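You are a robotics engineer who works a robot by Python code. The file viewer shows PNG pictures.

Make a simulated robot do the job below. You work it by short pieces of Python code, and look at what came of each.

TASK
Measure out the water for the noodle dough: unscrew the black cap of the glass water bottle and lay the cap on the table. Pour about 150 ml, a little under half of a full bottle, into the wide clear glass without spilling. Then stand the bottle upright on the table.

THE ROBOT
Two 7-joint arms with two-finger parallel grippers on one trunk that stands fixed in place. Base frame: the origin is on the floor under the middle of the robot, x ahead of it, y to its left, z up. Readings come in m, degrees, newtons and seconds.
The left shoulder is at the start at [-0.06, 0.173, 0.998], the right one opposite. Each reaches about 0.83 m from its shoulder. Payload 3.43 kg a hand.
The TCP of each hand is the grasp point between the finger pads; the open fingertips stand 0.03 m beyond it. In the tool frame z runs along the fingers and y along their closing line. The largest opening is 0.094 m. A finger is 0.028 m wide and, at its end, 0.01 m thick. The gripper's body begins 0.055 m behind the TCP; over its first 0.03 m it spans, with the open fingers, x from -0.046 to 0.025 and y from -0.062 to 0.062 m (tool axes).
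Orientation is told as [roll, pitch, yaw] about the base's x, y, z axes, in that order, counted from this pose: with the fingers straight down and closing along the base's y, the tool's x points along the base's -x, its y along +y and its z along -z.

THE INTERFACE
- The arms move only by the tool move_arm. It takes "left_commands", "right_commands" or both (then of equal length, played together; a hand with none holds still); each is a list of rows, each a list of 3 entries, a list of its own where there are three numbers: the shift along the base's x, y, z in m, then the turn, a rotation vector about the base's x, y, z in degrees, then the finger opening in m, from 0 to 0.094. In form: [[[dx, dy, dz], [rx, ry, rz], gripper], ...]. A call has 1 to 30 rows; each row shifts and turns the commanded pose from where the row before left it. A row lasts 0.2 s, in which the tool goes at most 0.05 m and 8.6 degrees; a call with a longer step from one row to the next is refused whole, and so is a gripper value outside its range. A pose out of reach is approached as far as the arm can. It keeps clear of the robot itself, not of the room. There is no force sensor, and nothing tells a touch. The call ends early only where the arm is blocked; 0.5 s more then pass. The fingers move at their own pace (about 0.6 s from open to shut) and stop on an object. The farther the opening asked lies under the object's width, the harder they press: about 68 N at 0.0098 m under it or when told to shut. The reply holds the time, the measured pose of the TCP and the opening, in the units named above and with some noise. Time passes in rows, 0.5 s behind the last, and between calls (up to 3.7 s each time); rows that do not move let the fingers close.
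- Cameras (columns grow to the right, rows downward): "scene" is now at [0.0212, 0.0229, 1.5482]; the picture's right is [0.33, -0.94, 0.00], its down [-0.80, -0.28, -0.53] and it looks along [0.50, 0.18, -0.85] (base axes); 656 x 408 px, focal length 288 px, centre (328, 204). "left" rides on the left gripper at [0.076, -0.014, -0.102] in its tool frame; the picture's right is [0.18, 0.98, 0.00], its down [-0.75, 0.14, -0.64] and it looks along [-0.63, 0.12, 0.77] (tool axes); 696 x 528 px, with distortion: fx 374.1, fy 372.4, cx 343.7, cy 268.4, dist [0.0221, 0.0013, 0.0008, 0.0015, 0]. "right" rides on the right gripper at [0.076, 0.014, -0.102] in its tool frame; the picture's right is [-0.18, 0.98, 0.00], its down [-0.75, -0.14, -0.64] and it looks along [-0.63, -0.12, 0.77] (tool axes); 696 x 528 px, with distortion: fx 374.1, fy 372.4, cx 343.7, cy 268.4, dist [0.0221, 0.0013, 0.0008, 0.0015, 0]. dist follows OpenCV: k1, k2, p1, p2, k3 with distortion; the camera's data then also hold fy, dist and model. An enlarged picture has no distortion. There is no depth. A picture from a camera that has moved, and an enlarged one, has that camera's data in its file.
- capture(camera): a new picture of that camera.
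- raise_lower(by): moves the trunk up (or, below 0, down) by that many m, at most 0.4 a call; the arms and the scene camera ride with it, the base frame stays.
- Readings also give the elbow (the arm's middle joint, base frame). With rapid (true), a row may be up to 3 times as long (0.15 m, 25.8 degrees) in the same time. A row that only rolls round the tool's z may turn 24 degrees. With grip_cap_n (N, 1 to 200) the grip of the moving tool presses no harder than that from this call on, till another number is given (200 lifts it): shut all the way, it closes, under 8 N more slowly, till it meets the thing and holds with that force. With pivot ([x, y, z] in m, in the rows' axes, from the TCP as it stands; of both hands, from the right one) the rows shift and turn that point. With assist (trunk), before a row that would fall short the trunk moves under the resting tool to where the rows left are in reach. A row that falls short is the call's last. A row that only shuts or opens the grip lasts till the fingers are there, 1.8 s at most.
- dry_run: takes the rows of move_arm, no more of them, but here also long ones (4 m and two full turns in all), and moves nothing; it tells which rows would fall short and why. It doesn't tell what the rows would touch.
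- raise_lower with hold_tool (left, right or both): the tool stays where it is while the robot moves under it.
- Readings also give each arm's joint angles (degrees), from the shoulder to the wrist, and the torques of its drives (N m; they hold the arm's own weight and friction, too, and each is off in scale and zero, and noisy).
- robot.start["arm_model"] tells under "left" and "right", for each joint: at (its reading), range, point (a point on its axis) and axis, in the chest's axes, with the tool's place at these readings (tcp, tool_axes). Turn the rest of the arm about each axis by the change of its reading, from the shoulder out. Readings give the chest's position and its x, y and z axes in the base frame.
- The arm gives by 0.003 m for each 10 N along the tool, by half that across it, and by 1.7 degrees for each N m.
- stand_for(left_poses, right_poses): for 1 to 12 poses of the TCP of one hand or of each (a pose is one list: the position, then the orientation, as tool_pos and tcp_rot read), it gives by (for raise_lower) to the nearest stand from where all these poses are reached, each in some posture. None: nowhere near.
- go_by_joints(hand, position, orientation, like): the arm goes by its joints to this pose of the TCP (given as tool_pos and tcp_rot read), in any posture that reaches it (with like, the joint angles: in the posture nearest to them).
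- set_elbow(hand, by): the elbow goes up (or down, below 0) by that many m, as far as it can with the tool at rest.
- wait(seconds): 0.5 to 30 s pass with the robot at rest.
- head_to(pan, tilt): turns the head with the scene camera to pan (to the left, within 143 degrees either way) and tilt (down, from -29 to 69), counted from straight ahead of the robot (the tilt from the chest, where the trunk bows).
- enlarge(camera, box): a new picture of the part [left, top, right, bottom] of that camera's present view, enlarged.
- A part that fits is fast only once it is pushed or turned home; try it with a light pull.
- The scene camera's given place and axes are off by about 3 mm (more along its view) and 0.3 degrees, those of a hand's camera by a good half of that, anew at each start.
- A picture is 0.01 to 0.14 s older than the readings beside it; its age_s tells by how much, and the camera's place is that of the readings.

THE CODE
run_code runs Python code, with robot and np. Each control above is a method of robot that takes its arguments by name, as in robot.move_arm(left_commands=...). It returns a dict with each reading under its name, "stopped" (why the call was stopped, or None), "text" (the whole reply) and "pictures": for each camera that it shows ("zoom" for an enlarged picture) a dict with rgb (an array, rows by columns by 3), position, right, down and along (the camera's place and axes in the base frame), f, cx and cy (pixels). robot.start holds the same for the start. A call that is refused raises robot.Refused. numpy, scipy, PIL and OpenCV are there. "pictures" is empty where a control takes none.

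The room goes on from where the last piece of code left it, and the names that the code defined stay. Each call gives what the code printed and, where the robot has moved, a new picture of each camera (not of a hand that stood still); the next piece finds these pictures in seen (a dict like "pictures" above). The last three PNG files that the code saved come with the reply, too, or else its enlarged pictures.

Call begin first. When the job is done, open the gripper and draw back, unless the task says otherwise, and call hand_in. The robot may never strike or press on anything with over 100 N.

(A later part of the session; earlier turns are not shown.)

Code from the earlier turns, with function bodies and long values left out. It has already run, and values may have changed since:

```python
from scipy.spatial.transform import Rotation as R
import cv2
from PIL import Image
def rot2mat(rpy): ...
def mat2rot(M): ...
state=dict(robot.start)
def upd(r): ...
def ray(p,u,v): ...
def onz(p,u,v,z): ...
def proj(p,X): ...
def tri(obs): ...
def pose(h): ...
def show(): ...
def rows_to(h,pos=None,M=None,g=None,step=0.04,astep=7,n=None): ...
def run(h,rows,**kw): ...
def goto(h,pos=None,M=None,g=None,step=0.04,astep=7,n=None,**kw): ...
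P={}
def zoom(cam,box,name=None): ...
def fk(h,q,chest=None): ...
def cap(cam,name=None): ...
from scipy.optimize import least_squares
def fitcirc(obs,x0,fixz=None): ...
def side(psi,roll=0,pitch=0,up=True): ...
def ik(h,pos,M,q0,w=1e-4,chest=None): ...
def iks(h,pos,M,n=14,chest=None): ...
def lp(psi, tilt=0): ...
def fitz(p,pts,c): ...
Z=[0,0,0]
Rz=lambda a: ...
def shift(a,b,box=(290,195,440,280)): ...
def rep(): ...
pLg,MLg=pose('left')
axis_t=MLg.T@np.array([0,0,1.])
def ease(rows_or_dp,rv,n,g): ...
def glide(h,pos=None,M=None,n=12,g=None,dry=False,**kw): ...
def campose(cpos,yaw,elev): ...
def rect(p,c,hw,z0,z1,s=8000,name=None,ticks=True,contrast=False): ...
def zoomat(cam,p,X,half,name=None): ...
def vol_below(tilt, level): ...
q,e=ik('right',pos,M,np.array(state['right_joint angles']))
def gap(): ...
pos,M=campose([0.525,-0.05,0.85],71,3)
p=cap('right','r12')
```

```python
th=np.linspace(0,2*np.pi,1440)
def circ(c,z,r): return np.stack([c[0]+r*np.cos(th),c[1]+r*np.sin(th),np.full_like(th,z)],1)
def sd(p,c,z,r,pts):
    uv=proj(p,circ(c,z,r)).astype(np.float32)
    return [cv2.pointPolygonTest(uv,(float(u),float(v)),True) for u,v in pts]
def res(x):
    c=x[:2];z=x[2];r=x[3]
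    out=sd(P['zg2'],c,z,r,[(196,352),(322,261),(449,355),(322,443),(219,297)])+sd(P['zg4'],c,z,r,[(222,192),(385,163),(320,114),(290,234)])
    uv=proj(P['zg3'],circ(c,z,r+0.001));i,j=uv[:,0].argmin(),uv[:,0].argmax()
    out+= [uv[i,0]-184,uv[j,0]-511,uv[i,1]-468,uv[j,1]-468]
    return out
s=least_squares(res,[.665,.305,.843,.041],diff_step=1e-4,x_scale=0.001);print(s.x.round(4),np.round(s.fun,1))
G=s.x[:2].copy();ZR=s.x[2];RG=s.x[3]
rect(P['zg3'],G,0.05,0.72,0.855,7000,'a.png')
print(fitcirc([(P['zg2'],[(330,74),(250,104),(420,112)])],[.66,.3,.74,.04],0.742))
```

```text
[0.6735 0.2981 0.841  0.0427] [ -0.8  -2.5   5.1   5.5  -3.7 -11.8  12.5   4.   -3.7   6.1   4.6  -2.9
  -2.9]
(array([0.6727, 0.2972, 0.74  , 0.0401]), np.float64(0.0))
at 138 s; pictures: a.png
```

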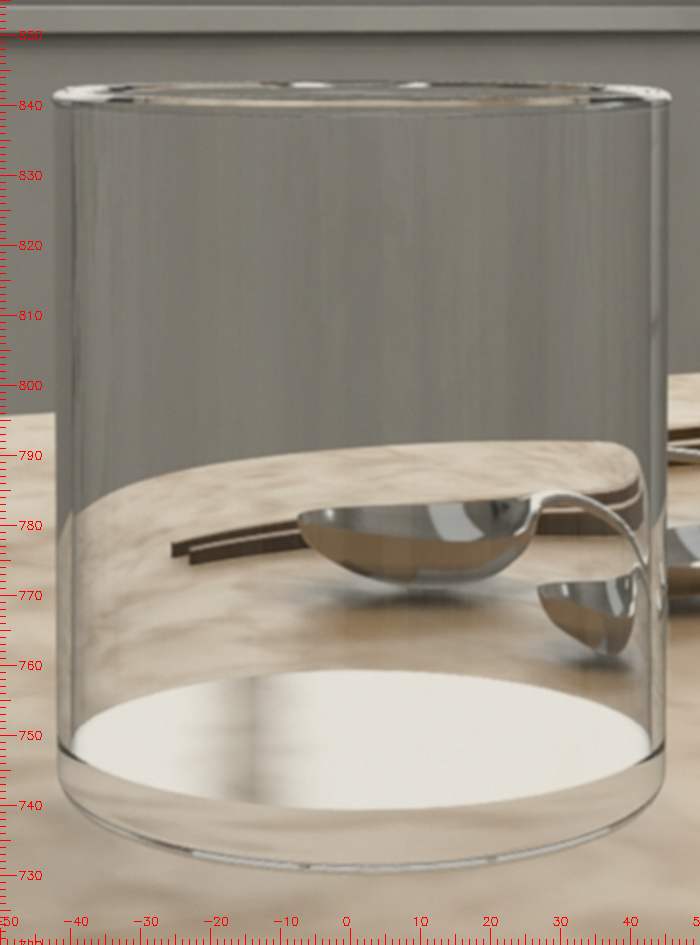

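```python
def res(x):
    c=x[:2];z=x[2];r=x[3]
    out=sd(P['zg2'],c,z,r,[(196,352),(322,261),(449,355),(322,443),(219,297)])+[0.15*k for k in sd(P['zg4'],c,z,r,[(222,192),(385,163),(320,114),(290,234)])]
    uv=proj(P['zg3'],circ(c,z,r+0.0013));i,j=uv[:,0].argmin(),uv[:,0].argmax()
    out+= [uv[i,0]-184,uv[j,0]-511,uv[i,1]-468,uv[j,1]-468]
    return out
s=least_squares(res,[.665,.305,.843,.041],diff_step=1e-4,x_scale=0.001);print(s.x.round(4),np.round(s.fun,1))
G=s.x[:2].copy();ZR=s.x[2]+0.001;RG=s.x[3]
# bottle in tool frame
HM=0.1180
mouth_t=axis_t*HM
PSI_P=5.0   # heading of the hand while pouring
hd=np.array([np.cos(np.radians(PSI_P)),np.sin(np.radians(PSI_P)),0]);pd=np.array([hd[1],-hd[0],0])
psi_g=np.degrees(np.arctan2(MLg[1,2],MLg[0,2]));print(psi_g)
def pour_pose(t,back,up):
    Rt=R.from_rotvec(hd*np.radians(t)).as_matrix()
    M=Rt@Rz(PSI_P-psi_g)@MLg
    lip=np.array([*G,ZR+up])-back*pd
    return lip-Rt@(np.array([0,0,HM])+0.0185*pd),M
def clear(t,back,up):
    pos,M=pour_pose(t,back,up);Rt=R.from_rotvec(hd*np.radians(t)).as_matrix()
    h=np.linspace(-0.098,HM,100);r=np.interp(h,[-0.098,0.068,0.091,HM],[0.0305,0.0305,0.0205,0.0205])
    a=np.linspace(0,2*np.pi,36);pts=np.stack([np.outer(r,np.cos(a)),np.outer(r,np.sin(a)),np.outer(h,np.ones(36))],-1).reshape(-1,3)@Rt.T+pos
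    dr=np.maximum(np.hypot(pts[:,0]-G[0],pts[:,1]-G[1])-RG-0.0015,0);dz=np.maximum(pts[:,2]-ZR,0)
    return np.hypot(dr,dz).min().round(4),pts[:,2].min().round(3)
TT=[0,20,40,55,64,70,76,82];BK=[0.09,0.06,0.035,0.022,0.016,0.014,0.014,0.014];UP=[0.19,0.15,0.09,0.045,0.028,0.022,0.019,0.017]
def path(t): return np.interp(t,TT,BK),np.interp(t,TT,UP)
q=np.array(state['left_joint angles'])
for t in [0,10,20,30,40,50,55,60,64,70,76,82]:
    pos,M=pour_pose(t,*path(t));q,e=ik('left',pos,M,q)
    print(t,pos.round(3),clear(t,*path(t)),q.round(),round(e,4),fk('left',q)[2][5].round(3))
```

```text
[0.6735 0.2964 0.8412 0.0423] [ 3.  -3.  -1.1  4.4 -0.9 -2.4  2.2  0.5 -0.7  3.3  2.3 -2.4 -2.4]
-27.999999999999993
0 [0.664 0.404 0.914] (np.float64(0.0343), np.float64(0.816)) [ 41.  57.  45.  63. -22. -17. 145.] 0.0 [0.463 0.387 0.949]
10 [0.664 0.41  0.899] (np.float64(0.0483), np.float64(0.797)) [ 39.  57.  39.  62. -22. -20. 140.] 0.0 [0.463 0.386 0.933]
20 [0.663 0.414 0.888] (np.float64(0.0546), np.float64(0.785)) [ 38.  58.  36.  62. -21. -23. 131.] 0.0 [0.463 0.384 0.92 ]
30 [0.663 0.418 0.869] (np.float64(0.0513), np.float64(0.769)) [ 36.  59.  31.  61. -22. -26. 125.] 0.0 [0.463 0.384 0.899]
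40 [0.663 0.421 0.854] (np.float64(0.0392), np.float64(0.759)) [ 34.  61.  29.  59. -22. -29. 117.] 0.0 [0.463 0.381 0.88 ]
50 [0.662 0.425 0.841] (np.float64(0.0228), np.float64(0.754)) [ 33.  63.  24.  58. -22. -32. 110.] 0.0 [0.463 0.381 0.863]
55 [0.662 0.425 0.835] (np.float64(0.014), np.float64(0.754)) [ 32.  63.  22.  57. -22. -34. 107.] 0.0 [0.463 0.379 0.855]
60 [0.662 0.426 0.835] (np.float64(0.01), np.float64(0.759)) [ 31.  64.  21.  57. -21. -35. 102.] 0.0 [0.464 0.379 0.852]
64 [0.662 0.426 0.835] (np.float64(0.0061), np.float64(0.765)) [ 30.  64.  19.  56. -21. -36.  99.] 0.0 [0.464 0.378 0.85 ]
70 [0.662 0.427 0.841] (np.float64(0.0044), np.float64(0.779)) [ 29.  63.  17.  57. -20. -37.  95.] 0.0 [0.464 0.377 0.853]
76 [0.662 0.429 0.851] (np.float64(0.006), np.float64(0.797)) [ 28.  62.  15.  57. -19. -38.  90.] 0.0 [0.464 0.378 0.859]
82 [0.662 0.429 0.861] (np.float64(0.0079), np.float64(0.817)) [ 27.  61.  12.  58. -18. -39.  85.] 0.0 [0.464 0.378 0.866]
at 138 s; pictures: none, as the robot has not moved
```

```python
UP=[0.22,0.175,0.115,0.072,0.046,0.031,0.026,0.022]
for t in [0,20,40,50,55,60,64,70,76,82]: print(t,clear(t,*path(t)))
pos,M=pour_pose(0,*path(0))
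glide('left',pos,M,n=12);upd(robot.wait(seconds=0.5));show()
def rows_between(poses,g=0.0):
    return [[(b[0]-a[0]).tolist(),R.from_matrix(b[1]@a[1].T).as_rotvec(degrees=True).tolist(),g] for a,b in zip(poses[:-1],poses[1:])]
tilt_now=0
def tilt_rows(ts):
    return rows_between([pour_pose(t,*path(t)) for t in [tilt_now]+list(ts)])
def tilt_to(t1,n,smooth=True):
    global tilt_now
    s=np.linspace(0,1,n+1)[1:]
    if smooth: s=0.5-0.5*np.cos(np.pi*s)
    r=run('left',tilt_rows(tilt_now+(t1-tilt_now)*s));tilt_now=t1;return r
def tiltrep():
    pL,ML=pose('left');ax=ML@axis_t;t=np.degrees(np.arccos(ax[2]))
    dn=np.array([0,0,-1.]);dn=dn-ax*(ax@dn);dn/=np.linalg.norm(dn)+1e-9
    lip=pL+ax*HM+dn*0.0185
    print('t',state['t'],'tilt %.2f'%t,'cmd',tilt_now,'lip-G',(lip-np.array([*G,ZR])).round(4),'w',state['left_grip_width'],state['left_joint angles'],state['left_elbow'])
    return t,lip
print(robot.dry_run(left_commands=tilt_rows(np.linspace(3,84,28)))['text'])
tilt_to(40,16);tiltrep();p=cap('left');print(shift(P['l9'],p))
tilt_to(60,14);upd(robot.wait(seconds=0.5));tiltrep();p=cap('left');print(shift(P['l9'],p))
cap('right','r13');zoom('right',[230,150,430,330],'zq1');zoom('scene',[170,125,280,205],'zq2')
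```

```text
0 (np.float64(0.0345), np.float64(0.846))
20 (np.float64(0.0632), np.float64(0.81))
40 (np.float64(0.0553), np.float64(0.784))
50 (np.float64(0.043), np.float64(0.781))
55 (np.float64(0.0345), np.float64(0.781))
60 (np.float64(0.0253), np.float64(0.781))
64 (np.float64(0.0179), np.float64(0.783))
70 (np.float64(0.011), np.float64(0.788))
76 (np.float64(0.0115), np.float64(0.804))
82 (np.float64(0.0122), np.float64(0.822))
left [0.6645, 0.4044, 0.943] [0.2, 80.4, -174.8] 0.0605 [42.6, 54.9, 49.6, 63.6, -12.0, -14.9, 133.8] elbow [0.1749, 0.3864, 1.0665]
right [0.5638, 0.0715, 0.8514] [-13.5, -51.6, 88.0] 0.0943 [-7.0, 59.9, 7.6, 57.5, 32.9, 39.8, -101.7] elbow [0.2523, -0.1785, 1.09]
t 142.0 chest [-0.0889, 0.0005, 1.0013] [-0.275, 0.06]
every row is in reach
t 145.9 tilt 39.82 cmd 40 lip-G [-0.0041  0.0369  0.1151] w 0.0605 [34.6, 58.0, 29.2, 60.9, -20.5, -28.0, 115.9] [0.1977, 0.3659, 1.0414]
(1, -1, 0.81)
t 149.8 tilt 60.17 cmd 60 lip-G [-0.0017  0.0191  0.0576] w 0.0605 [30.7, 60.5, 20.5, 58.7, -19.5, -34.3, 101.5] [0.2088, 0.3493, 1.033]
(1, -1, 0.91)
at 150 s; pictures: scene, left, 226_zoom.png, 227_zoom.png
```

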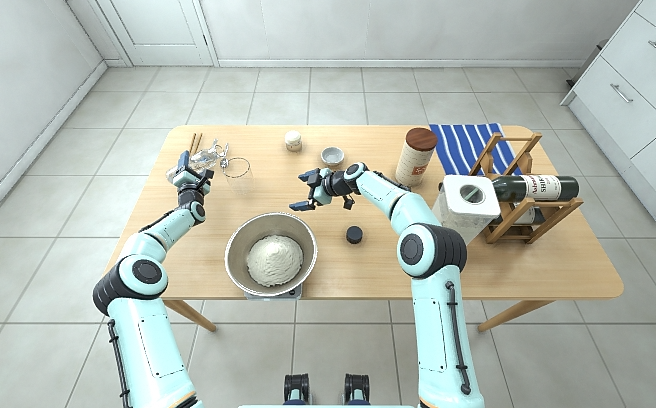

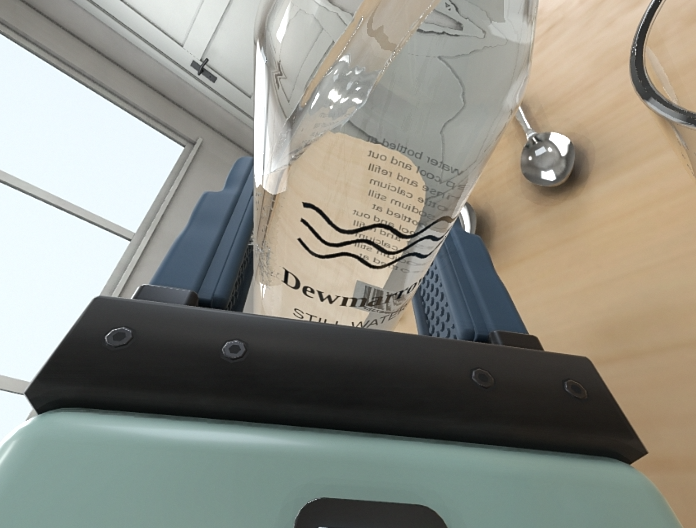

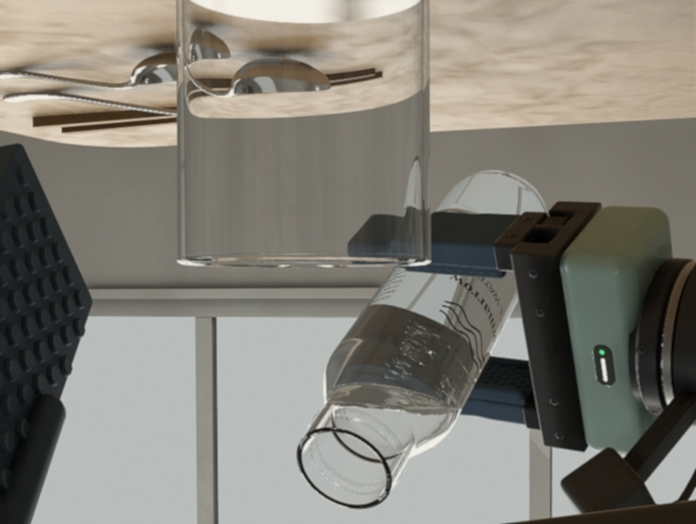

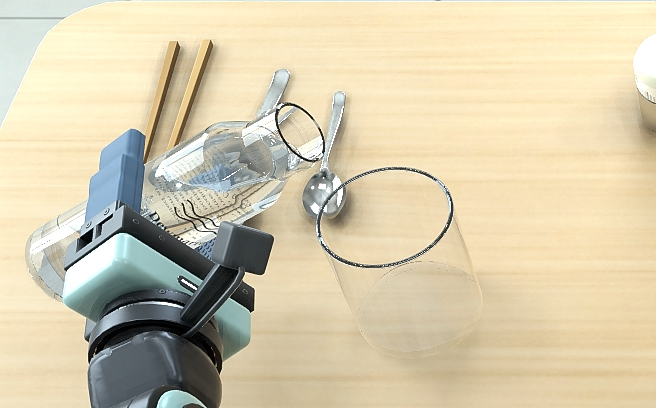

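```python
pL,ML=pose('left');m=pL+ML@axis_t*HM
print(m,proj(P['zq1'],[m,[*G,ZR-0.001]]),proj(P['zq2'],[m,[*G,ZR-0.001]]))
X,e=tri([(P['zq1'],344,468),(P['zq2'],300,132)]);Y,e2=tri([(P['zq1'],304,262),(P['zq2'],385,217)])
print(X,e,Y,e2,'seen',(X-Y).round(4),'pred',(m-np.array([*G,ZR-0.001])).round(4))
```

```text
[0.67103095 0.32471714 0.91589847] [[344.70163954 462.27011375]
 [307.31674842 260.63556812]] [[317.77272631 132.39848402]
 [396.7807972  213.24018408]]
[0.67262474 0.33410429 0.91806064] [0.0027, 0.0027] [0.67526432 0.30376657 0.83982396] [0.003, 0.003] seen [-0.0026  0.0303  0.0782] pred [-0.0025  0.0283  0.0747]
at 150 s; pictures: none, as the robot has not moved
```

```python
def look(z1=0.92,s=4000,hw=0.06):
    z=zoom('right',[225,110,405,320]);return rect(z,G,hw,0.725,z1,s)
ims=[]
tilt_to(67,10);tiltrep();ims.append(look())
tilt_to(71,8);tiltrep();ims.append(look())
upd(robot.wait(seconds=1.0));ims.append(look())
Image.fromarray(np.hstack(ims)).save('a.png')
```

```text
t 152.1 tilt 66.92 cmd 67 lip-G [-0.0012  0.0147  0.0396] w 0.0605 [29.5, 61.4, 17.9, 57.7, -19.4, -36.0, 96.6] [0.2165, 0.3467, 1.0241]
t 154.4 tilt 71.06 cmd 71 lip-G [-0.0009  0.0133  0.0322] w 0.0605 [29.0, 61.5, 16.5, 57.8, -19.3, -37.3, 93.8] [0.215, 0.3472, 1.0291]
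at 156 s; pictures: scene, left, a.png
```

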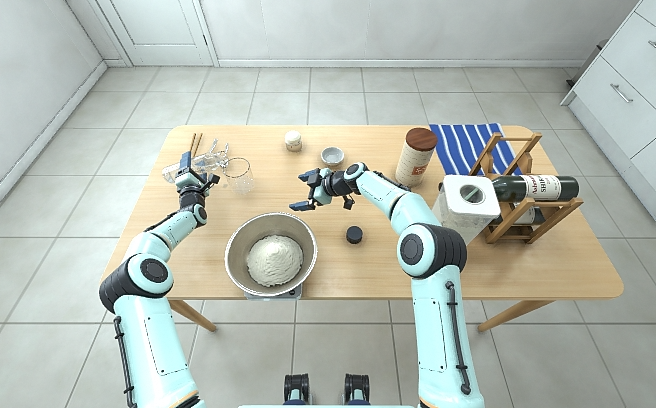

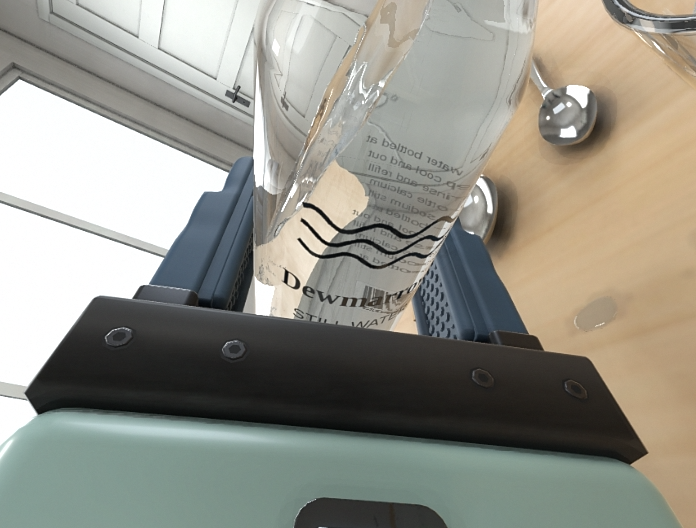

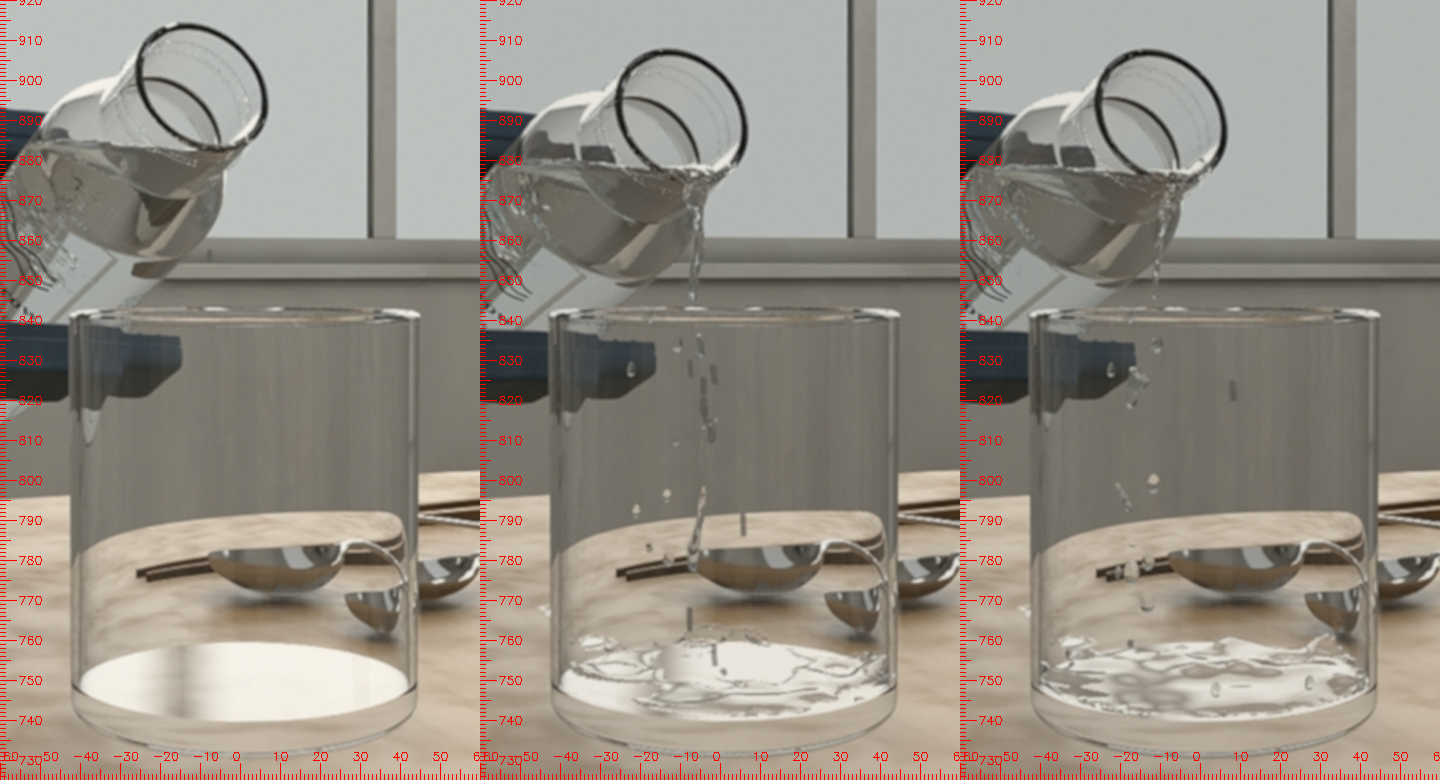

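```python
old=pour_pose(tilt_now,*path(tilt_now))
TT=[0,20,40,55,64,71,76,82,86];BK=[0.09,0.06,0.03,0.010,0.002,0.0,0.0,0.001,0.002];UP=[0.22,0.175,0.115,0.072,0.048,0.035,0.030,0.025,0.021]
for t in [55,60,64,68,71,76,82,85]: print(t,clear(t,*path(t)))
new=pour_pose(tilt_now,*path(tilt_now))
run('left',ease(new[0]-old[0],Z,5,0.0));tiltrep()
Image.fromarray(look()).save('a.png')
a=zoom('left',[450,0,696,380]);Image.fromarray(a['rgb']).save('b.png')
p=cap('left');print(onz(p,595,315,0.742))
b=zoom('scene',[190,140,280,205]);Image.fromarray(b['rgb']).save('c.png')
```

```text
55 (np.float64(0.0277), np.float64(0.781))
60 (np.float64(0.0198), np.float64(0.783))
64 (np.float64(0.0129), np.float64(0.785))
68 (np.float64(0.0096), np.float64(0.791))
71 (np.float64(0.0069), np.float64(0.796))
76 (np.float64(0.0066), np.float64(0.808))
82 (np.float64(0.008), np.float64(0.825))
85 (np.float64(0.0083), np.float64(0.833))
t 161.0 tilt 71.06 cmd 71 lip-G [-0.0001  0.0001  0.036 ] w 0.0605 [27.9, 60.5, 16.4, 59.9, -16.6, -38.3, 91.5] [0.2143, 0.3412, 1.0328]
[0.67199497 0.40013112 0.742     ]
at 162 s; pictures: scene, left, a.png, b.png, c.png
```

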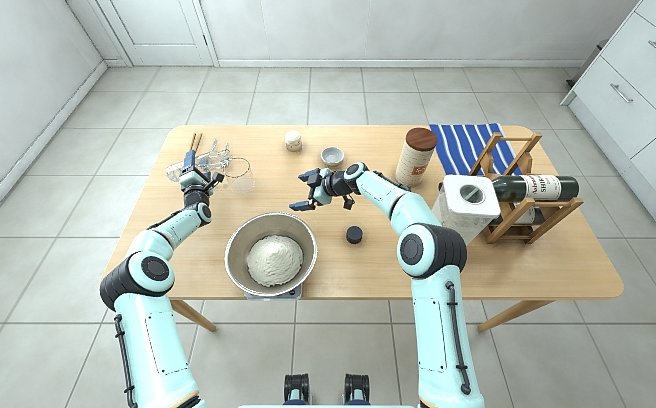

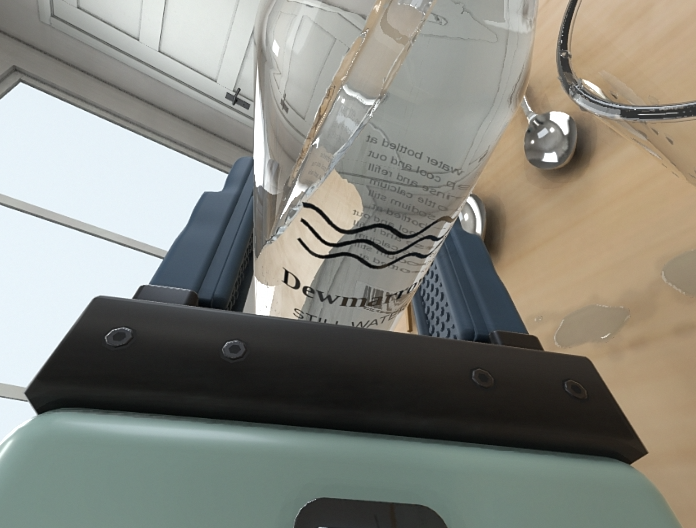

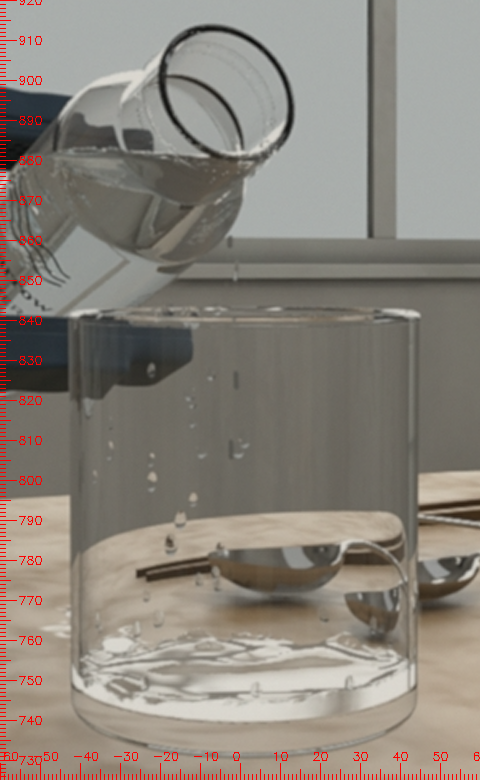

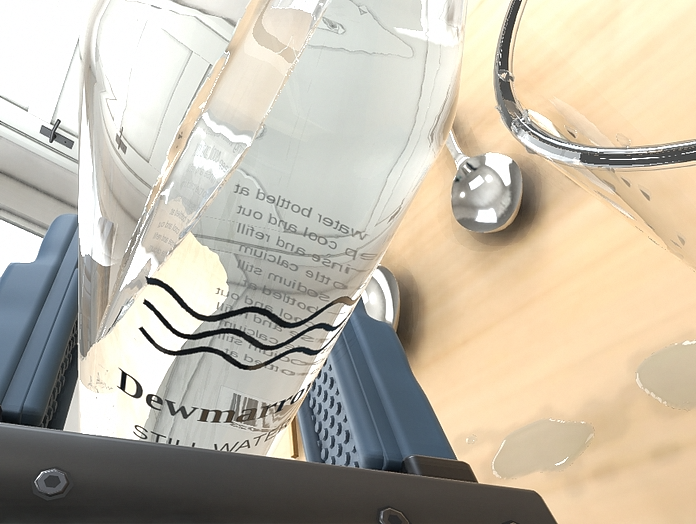

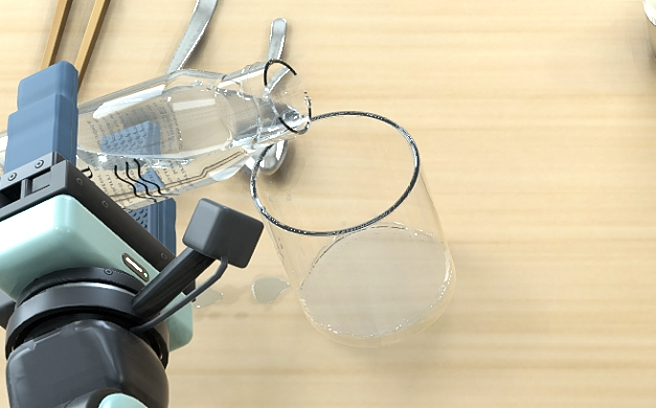

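```python
cur=(71,*path(71))
def play(keys):
    global cur,tilt_now
    rows=rows_between([pour_pose(*k) for k in [cur]+list(keys)])
    r=run('left',rows);cur=tuple(keys[-1]);tilt_now=cur[0];return r
print(clear(66,-0.006,0.05))
play([(69,-0.002,0.042),(67,-0.005,0.048),(66,-0.006,0.05)]);tiltrep()
upd(robot.wait(seconds=2.0))
Image.fromarray(look(0.93)).save('a.png')
z=zoom('right',[255,115,375,205],'zl0');rect(z,G,0.05,0.725,0.80,10000,'b.png')
p=cap('left','l12')
b=zoom('scene',[195,160,265,205],'zs0');Image.fromarray(b['rgb']).save('c.png')
```

```text
(np.float64(0.0135), np.float64(0.793))
t 164.1 tilt 66.26 cmd 66 lip-G [ 0.0011 -0.007   0.0498] w 0.0605 [28.0, 59.5, 18.2, 61.4, -15.1, -37.5, 93.4] [0.2129, 0.3395, 1.0407]
at 166 s; pictures: scene, left, a.png, b.png, c.png
```

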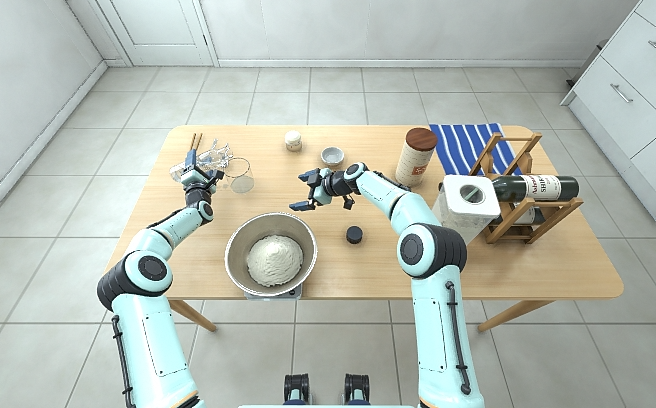

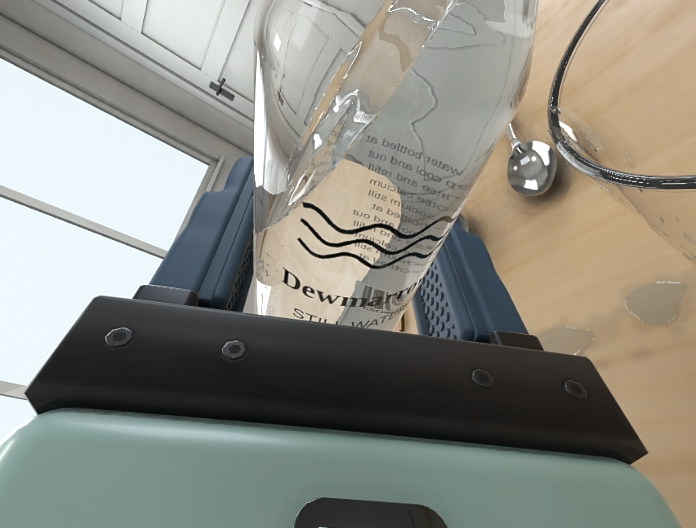

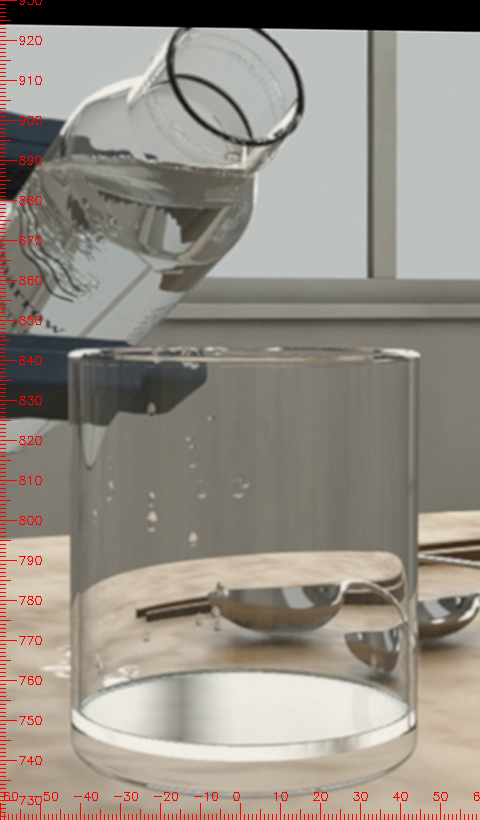

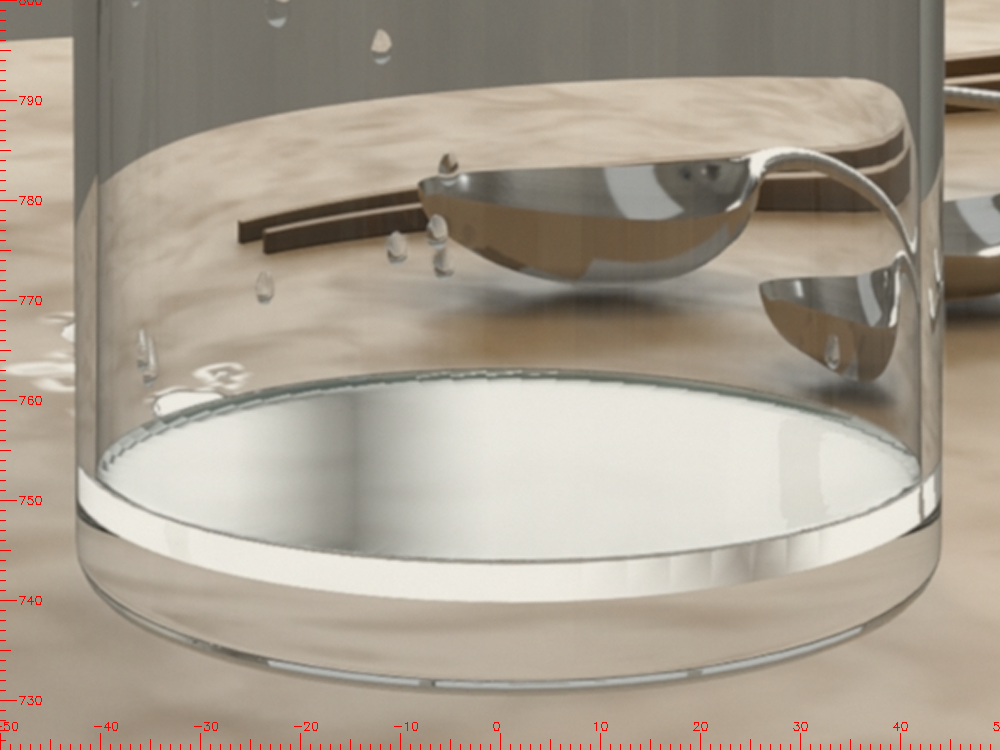

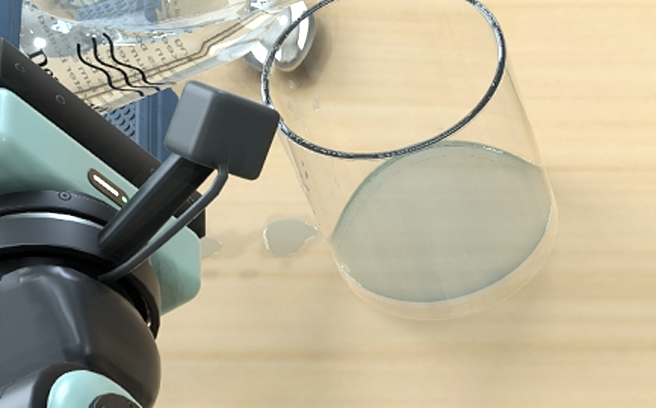

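```python
from scipy.interpolate import RegularGridInterpolator
tg=np.arange(55,90.1,0.5);hg=np.arange(-0.03,0.0301,0.0005)
VT=np.array([[vol_below(t if t<90 else 89.99,h) for h in hg] for t in tg])
def head(t,V):
    i=min(int((t-55)/0.5),len(tg)-2);f=(t-tg[i])/0.5
    return np.interp(V,VT[i]*(1-f)+VT[i+1]*f,hg)
def Qof(h,Cd):
    if h<=0: return 0.
    y=(np.arange(20)+.5)/20*h;Rn=0.0174
    return Cd*np.sum(2*np.sqrt(np.maximum(2*Rn*y-y*y,0))*np.sqrt(2*9.81*(h-y)))*h/20*1e6
def sim(ts,ths,V,Cd,dth=0,dt=0.02,verbose=False):
    V0=V;th_=ths[0];out=[]
    for t in np.arange(0,ts[-1]+0.6,dt):
        th_+=(np.interp(t,ts,ths)-th_)*dt/0.08
        h=head(th_+dth,V);Q=Qof(h,Cd);V-=Q*dt;out.append((t,th_,h*1000,Q,V0-V))
    out=np.array(out)
    if verbose: print(out[::10].round(1))
    return V0-V
ths=[66,69.5,73,76.3,77.6,78.1,78.5,78.9,79.2,79.5,79.8,80.1,80.4,80.7,81,81,77,73,69,66];ts=np.arange(len(ths))*0.2
print([round(sim(ts,ths,339,Cd)) for Cd in (0.45,0.62,0.8,1.0)])
sim(ts,ths,339,0.62,verbose=True)
for k in [(66,-0.006,0.05),(69.5,-0.003,0.043),(73,0,0.036),(76.3,0,0.032),(78,0,0.030),(81,0,0.027),(77,-0.004,0.036),(73,-0.010,0.044),(69,-0.014,0.052),(66,-0.014,0.056)]: print(k,clear(*k))
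```

```text
[48, 57, 64, 70]
[[  0.   66.   -5.9   0.    0. ]
 [  0.2  68.5  -2.9   0.    0. ]
 [  0.4  72.    1.3   0.7   0. ]
 [  0.6  75.3   5.4  11.4   1.1]
 [  0.8  77.2   7.5  21.2   4.6]
 [  1.   77.9   7.9  23.6   9.2]
 [  1.2  78.4   7.9  23.6  13.9]
 [  1.4  78.8   7.9  23.5  18.6]
 [  1.6  79.1   7.8  23.1  23.3]
 [  1.8  79.4   7.7  22.6  27.9]
 [  2.   79.7   7.7  22.4  32.4]
 [  2.2  80.    7.7  22.3  36.8]
 [  2.4  80.3   7.7  22.5  41.3]
 [  2.6  80.6   7.7  22.7  45.8]
 [  2.8  80.9   7.8  23.   50.4]
 [  3.   81.    7.4  21.1  54.8]
 [  3.2  78.1   2.    1.6  56.9]
 [  3.4  74.2  -4.8   0.   56.9]
 [  3.6  70.2 -11.4   0.   56.9]
 [  3.8  66.9 -16.6   0.   56.9]
 [  4.   66.1 -17.9   0.   56.9]
 [  4.2  66.  -18.    0.   56.9]]
(66, -0.006, 0.05) (np.float64(0.0135), np.float64(0.793))
(69.5, -0.003, 0.043) (np.float64(0.0119), np.float64(0.798))
(73, 0, 0.036) (np.float64(0.0097), np.float64(0.804))
(76.3, 0, 0.032) (np.float64(0.0088), np.float64(0.811))
(78, 0, 0.03) (np.float64(0.0084), np.float64(0.816))
(81, 0, 0.027) (np.float64(0.0083), np.float64(0.824))
(77, -0.004, 0.036) (np.float64(0.0124), np.float64(0.818))
(73, -0.01, 0.044) (np.float64(0.0144), np.float64(0.812))
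(69, -0.014, 0.052) (np.float64(0.0159), np.float64(0.806))
(66, -0.014, 0.056) (np.float64(0.0157), np.float64(0.799))
at 166 s; pictures: none, as the robot has not moved
```

```python
def upf(t): return float(np.interp(t,[66,69.5,73,76.3,78,81,84,87],[0.05,0.043,0.036,0.032,0.030,0.027,0.024,0.021]))
up1=[69.5,73.2,76.6,77.9,78.4,78.8,79.2,79.6,79.9,80.2,80.5,80.8,81.2,81.6]
keys=[(69.5,-0.003,0.043)]+[(t,-0.001,upf(t)) for t in up1[1:]]
stop=[(77.3,-0.005,0.036),(73,-0.011,0.044),(69.5,-0.014,0.052),(68,-0.014,0.054)]
tA=cap('right')and state['t']
play(keys);tB=state['t'];tl=tiltrep()
zs=zoom('right',[225,110,405,320],'zpour1')
play(stop);tC=state['t'];tiltrep()
print(tA,tB,tC)
im1=rect(zs,G,0.06,0.725,0.92,4000);im2=look()
upd(robot.wait(seconds=4.0))
Image.fromarray(np.hstack([im1,im2,look()])).save('a.png')
z=zoom('right',[255,115,375,205],'zl1');rect(z,G,0.05,0.725,0.80,10000,'b.png')
p=cap('left','l13');print(shift(P['l9'],p))
b=zoom('scene',[195,160,265,205],'zs1');Image.fromarray(b['rgb']).save('c.png')
```

```text
t 169.3 tilt 81.98 cmd 81.6 lip-G [-0.0005  0.0005  0.0266] w 0.0603 [26.1, 59.2, 12.8, 60.6, -15.9, -40.5, 83.4] [0.2184, 0.3345, 1.0429]
t 170.6 tilt 68.18 cmd 68 lip-G [ 0.0005 -0.0141  0.0531] w 0.0603 [27.2, 58.3, 17.8, 63.1, -13.2, -38.3, 90.2] [0.2202, 0.3341, 1.0489]
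166.2 169.3 170.6
(1, -1, 0.76)
at 175 s; pictures: scene, left, a.png, b.png, c.png
```

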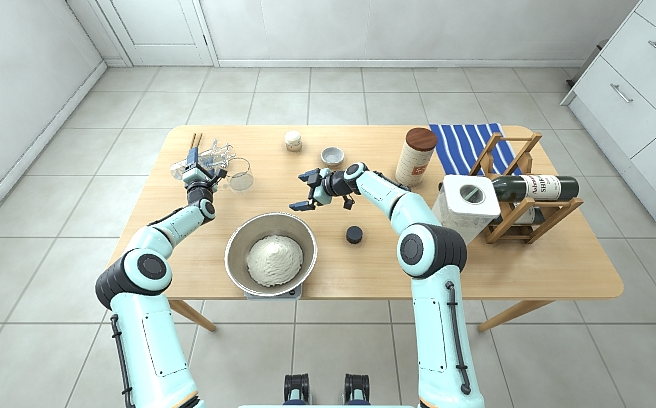

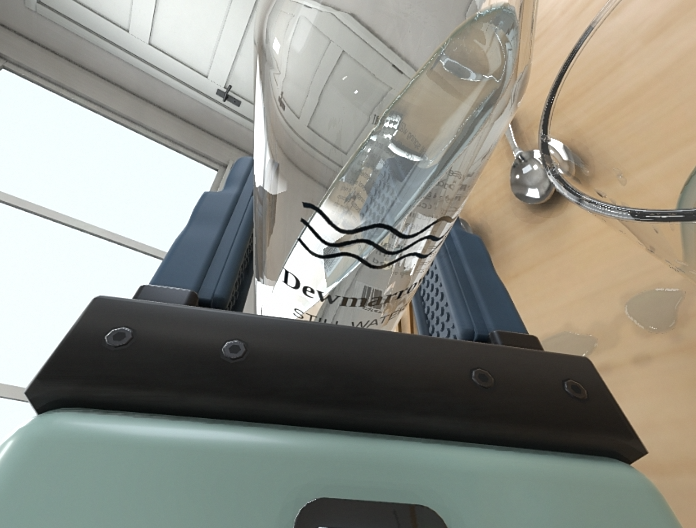

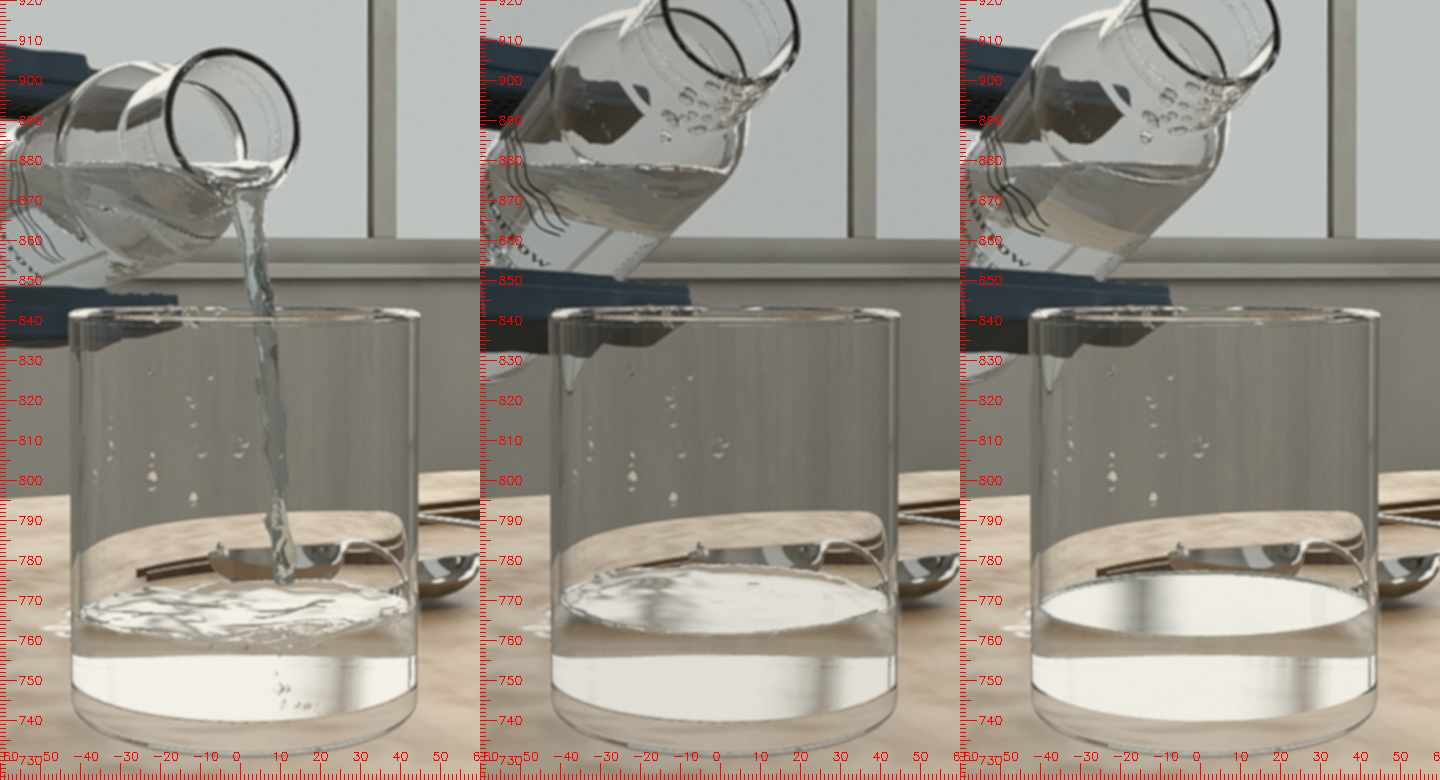

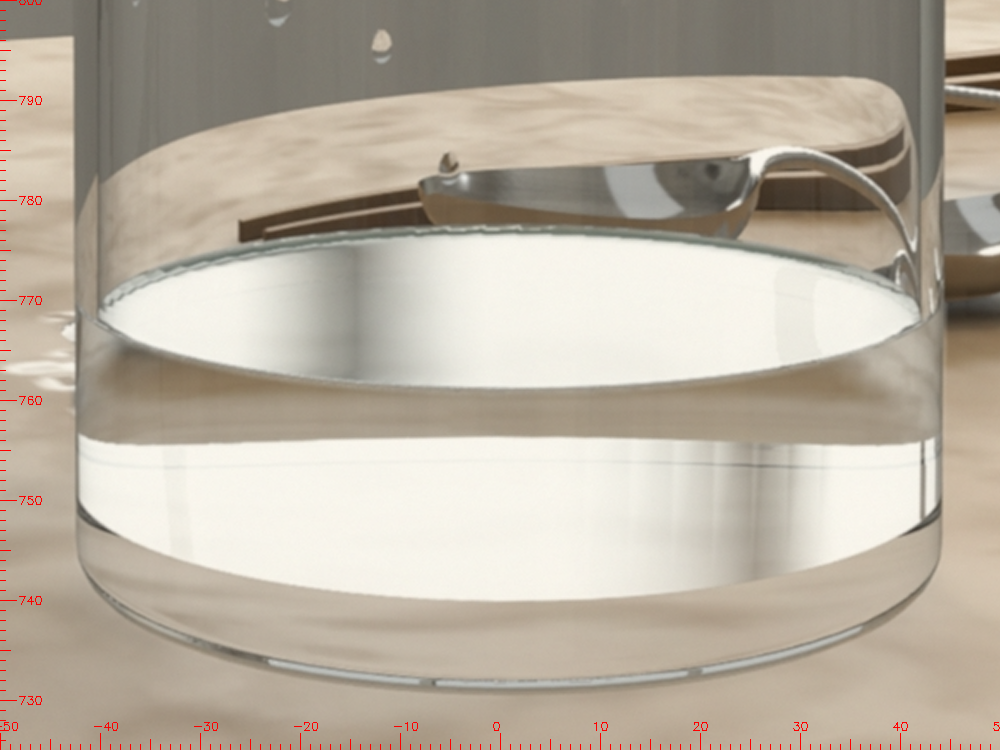

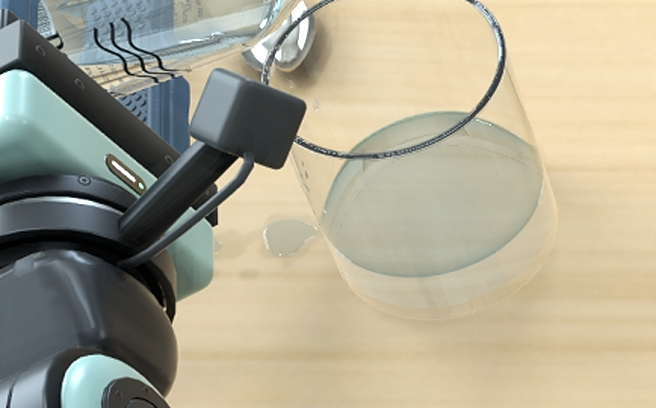

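```python
ths1=[66]+up1+[81.6]+[k[0] for k in stop];ts1=np.r_[np.arange(15)*0.2,2.8+0.5+np.arange(5)*0.2]
for dth in (0.2,1.0):
    Cds=np.arange(0.4,1.2,0.1);vs=[sim(ts1,ths1,339-(dth-0.2)*6,c,dth) for c in Cds];Cd=np.interp(81,vs,Cds);print('dth',dth,'Cd',Cd)
    V=339-(dth-0.2)*6-81
    for n in (6,7,8,9):
        up2=[72,76,79.5,81.7,82.4]+[82.4+0.35*(i+1) for i in range(n)]
        ths2=[68]+up2+[79.5,75,71.5,70];ts2=np.arange(len(ths2))*0.2
        print(n,up2[-1],round(sim(ts2,ths2,V,Cd,dth),1))
sim(ts2,ths2,V,Cd,dth,verbose=True)
```

```text
dth 0.2 Cd 0.8462163828820658
6 84.5 42.0
7 84.85000000000001 48.2
8 85.2 54.5
9 85.55000000000001 60.9
dth 1.0 Cd 0.6652143777356344
6 84.5 43.1
7 84.85000000000001 49.2
8 85.2 55.5
9 85.55000000000001 61.8
[[  0.   68.  -18.3   0.    0. ]
 [  0.2  70.9 -13.2   0.    0. ]
 [  0.4  74.8  -5.9   0.    0. ]
 [  0.6  78.4   1.2   0.6   0. ]
 [  0.8  81.    6.   14.8   1.5]
 [  1.   82.2   7.8  24.7   5.7]
 [  1.2  82.6   8.2  27.2  11. ]
 [  1.4  83.    8.3  28.1  16.6]
 [  1.6  83.3   8.4  28.9  22.3]
 [  1.8  83.7   8.6  29.6  28.2]
 [  2.   84.    8.6  30.3  34.2]
 [  2.2  84.4   8.7  30.9  40.3]
 [  2.4  84.7   8.8  31.4  46.5]
 [  2.6  85.1   8.9  31.9  52.9]
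 [  2.8  85.4   8.9  32.3  59.3]
 [  3.   81.2   0.2   0.   61.8]
 [  3.2  76.4 -10.1   0.   61.8]
 [  3.4  72.6 -18.4   0.   61.8]
 [  3.6  70.5 -22.9   0.   61.8]
 [  3.8  70.  -23.9   0.   61.8]
 [  4.   70.  -24.    0.   61.8]]
at 175 s; pictures: none, as the robot has not moved
```

```python
up2=[72,76,79.5,81.7,82.4]+[82.4+0.35*(i+1) for i in range(7)]
keys=[(72,-0.009,0.046),(76,-0.004,0.037),(79.5,-0.001,0.030)]+[(t,0.0,upf(t)) for t in up2[3:]]
stop=[(79.5,-0.005,0.034),(75,-0.011,0.043),(71.5,-0.014,0.050),(70,-0.014,0.052)]
print([float(clear(*k)[0]) for k in keys+stop])
play(keys+stop);tiltrep()
upd(robot.wait(seconds=5.0))
Image.fromarray(look()).save('a.png')
z=zoom('right',[255,115,375,205],'zl2');rect(z,G,0.05,0.725,0.80,10000,'b.png')
p=cap('left','l14');print(shift(P['l9'],p))
b=zoom('scene',[195,160,265,205],'zs2');Image.fromarray(b['rgb']).save('c.png')
```

```text
[0.0155, 0.0124, 0.0094, 0.0083, 0.0084, 0.0084, 0.0084, 0.0084, 0.0084, 0.0084, 0.0084, 0.0084, 0.0126, 0.0154, 0.0171, 0.0171]
t 178.4 tilt 70.14 cmd 70 lip-G [ 0.0018 -0.0145  0.0533] w 0.0603 [26.1, 57.9, 15.5, 62.9, -13.1, -38.6, 90.2] [0.2196, 0.3332, 1.0507]
(1, -1, 0.71)
at 184 s; pictures: scene, a.png, b.png, c.png
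```

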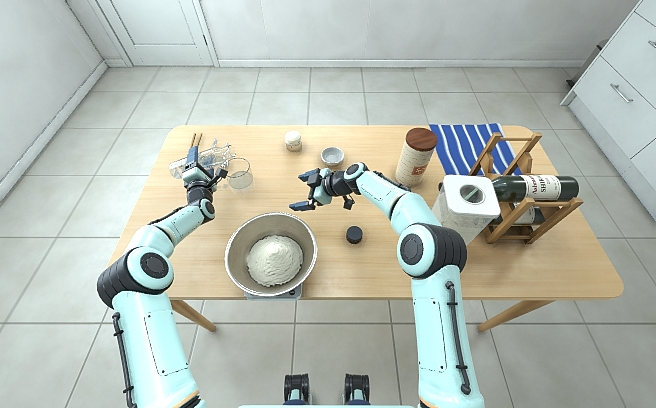

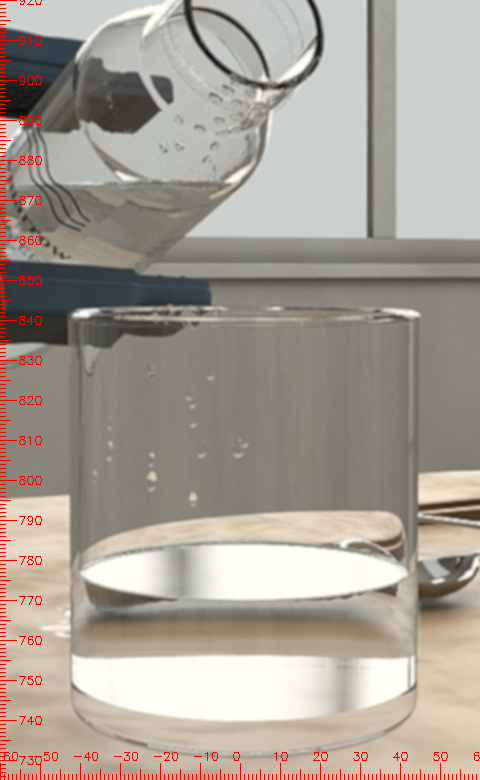

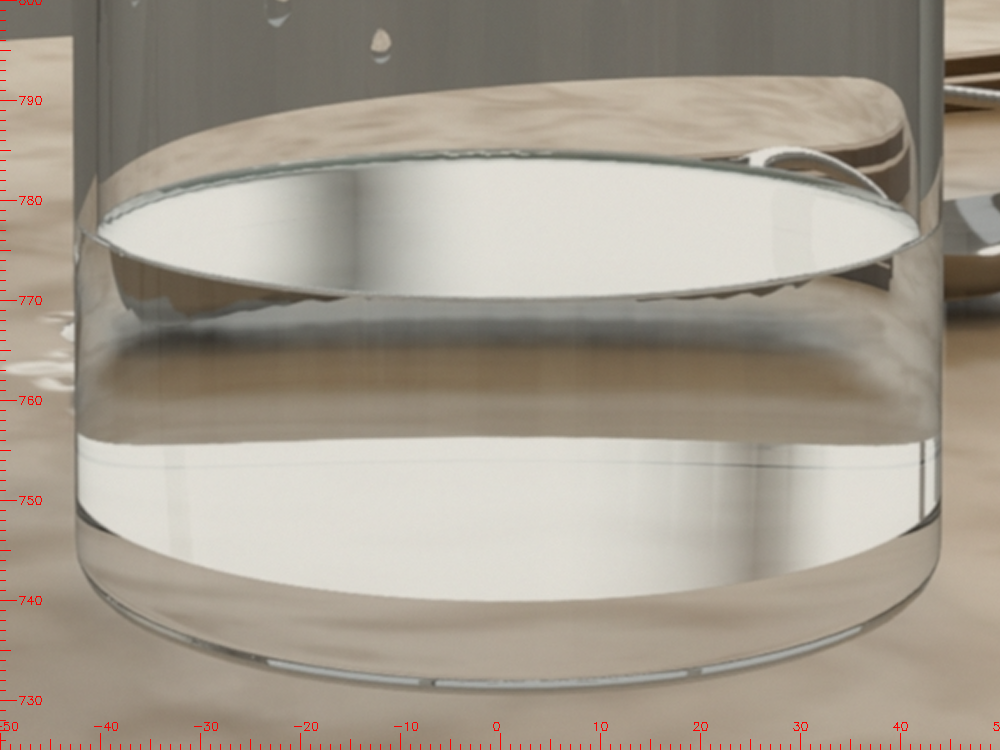

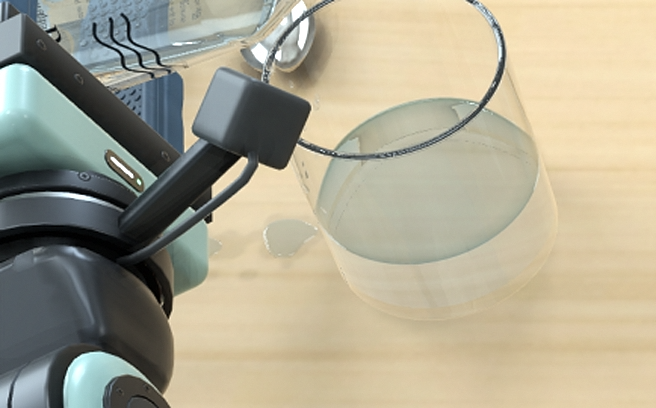

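```python
T2=[0,20,40,55,70];B2=[0.09,0.06,0.025,0.0,-0.014];U2=[0.23,0.185,0.125,0.085,0.052]
s=np.linspace(0,1,25)[1:];ts=70*(0.5+0.5*np.cos(np.pi*s))
keys=[(float(t),float(np.interp(t,T2,B2)),float(np.interp(t,T2,U2))) for t in ts]
print(min(clear(*k)[0] for k in keys),min(clear(*k)[1] for k in keys))
play(keys);p=cap('left','l15');print(shift(P['l9'],p));show()
glide('left',[0.60,0.42,1.0],None,n=10)
z=zoom('right',[255,115,375,205],'zl3');rect(z,G,0.05,0.725,0.80,10000,'a.png')
b=zoom('scene',[185,150,275,210],'zs3');Image.fromarray(b['rgb']).save('b.png')
pR,MR=pose('right')
glide('right',[0.50,-0.03,1.06],None,n=12);print(gap())
glide('right',[0.33,-0.22,1.15],rot2mat([0,0,20]),n=20);print(gap())
glide('right',[0.20,-0.42,1.15],rot2mat([0,0,0]),n=12);print(gap());show()
```

```text
0.0175 0.792
(1, -1, 0.84)
left [0.6624, 0.4047, 0.9545] [-2.1, 80.3, -176.7] 0.0603 [42.1, 53.2, 48.8, 64.0, -9.0, -14.8, 132.2] elbow [0.1736, 0.3861, 1.0718]
right [0.5636, 0.0714, 0.8515] [-13.5, -51.6, 88.0] 0.0943 [-7.0, 59.9, 7.7, 57.5, 32.9, 39.8, -101.6] elbow [0.2523, -0.1785, 1.09]
t 188.5 chest [-0.0891, 0.0003, 1.0012] [-0.275, 0.06]
(np.float64(0.196), array([ 0.157, -0.243,  1.229]))
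(np.float64(0.289), array([ 0.042, -0.263,  1.292]))
(np.float64(0.33), array([-0.074, -0.316,  1.289]))
left [0.6024, 0.42, 1.0012] [-2.3, 80.3, -176.9] 0.0603 [54.8, 41.0, 54.3, 82.1, -9.3, -18.3, 137.1] elbow [0.1167, 0.4095, 1.1318]
right [0.1985, -0.4204, 1.152] [-0.1, -0.1, 0.1] 0.0943 [-18.7, -17.3, -28.5, 84.8, -26.5, 97.0, -17.6] elbow [-0.074, -0.3189, 1.2891]
t 200.7 chest [-0.0889, 0.0007, 1.0029] [-0.275, 0.06]
at 201 s; pictures: scene, right, left, a.png, b.png
```

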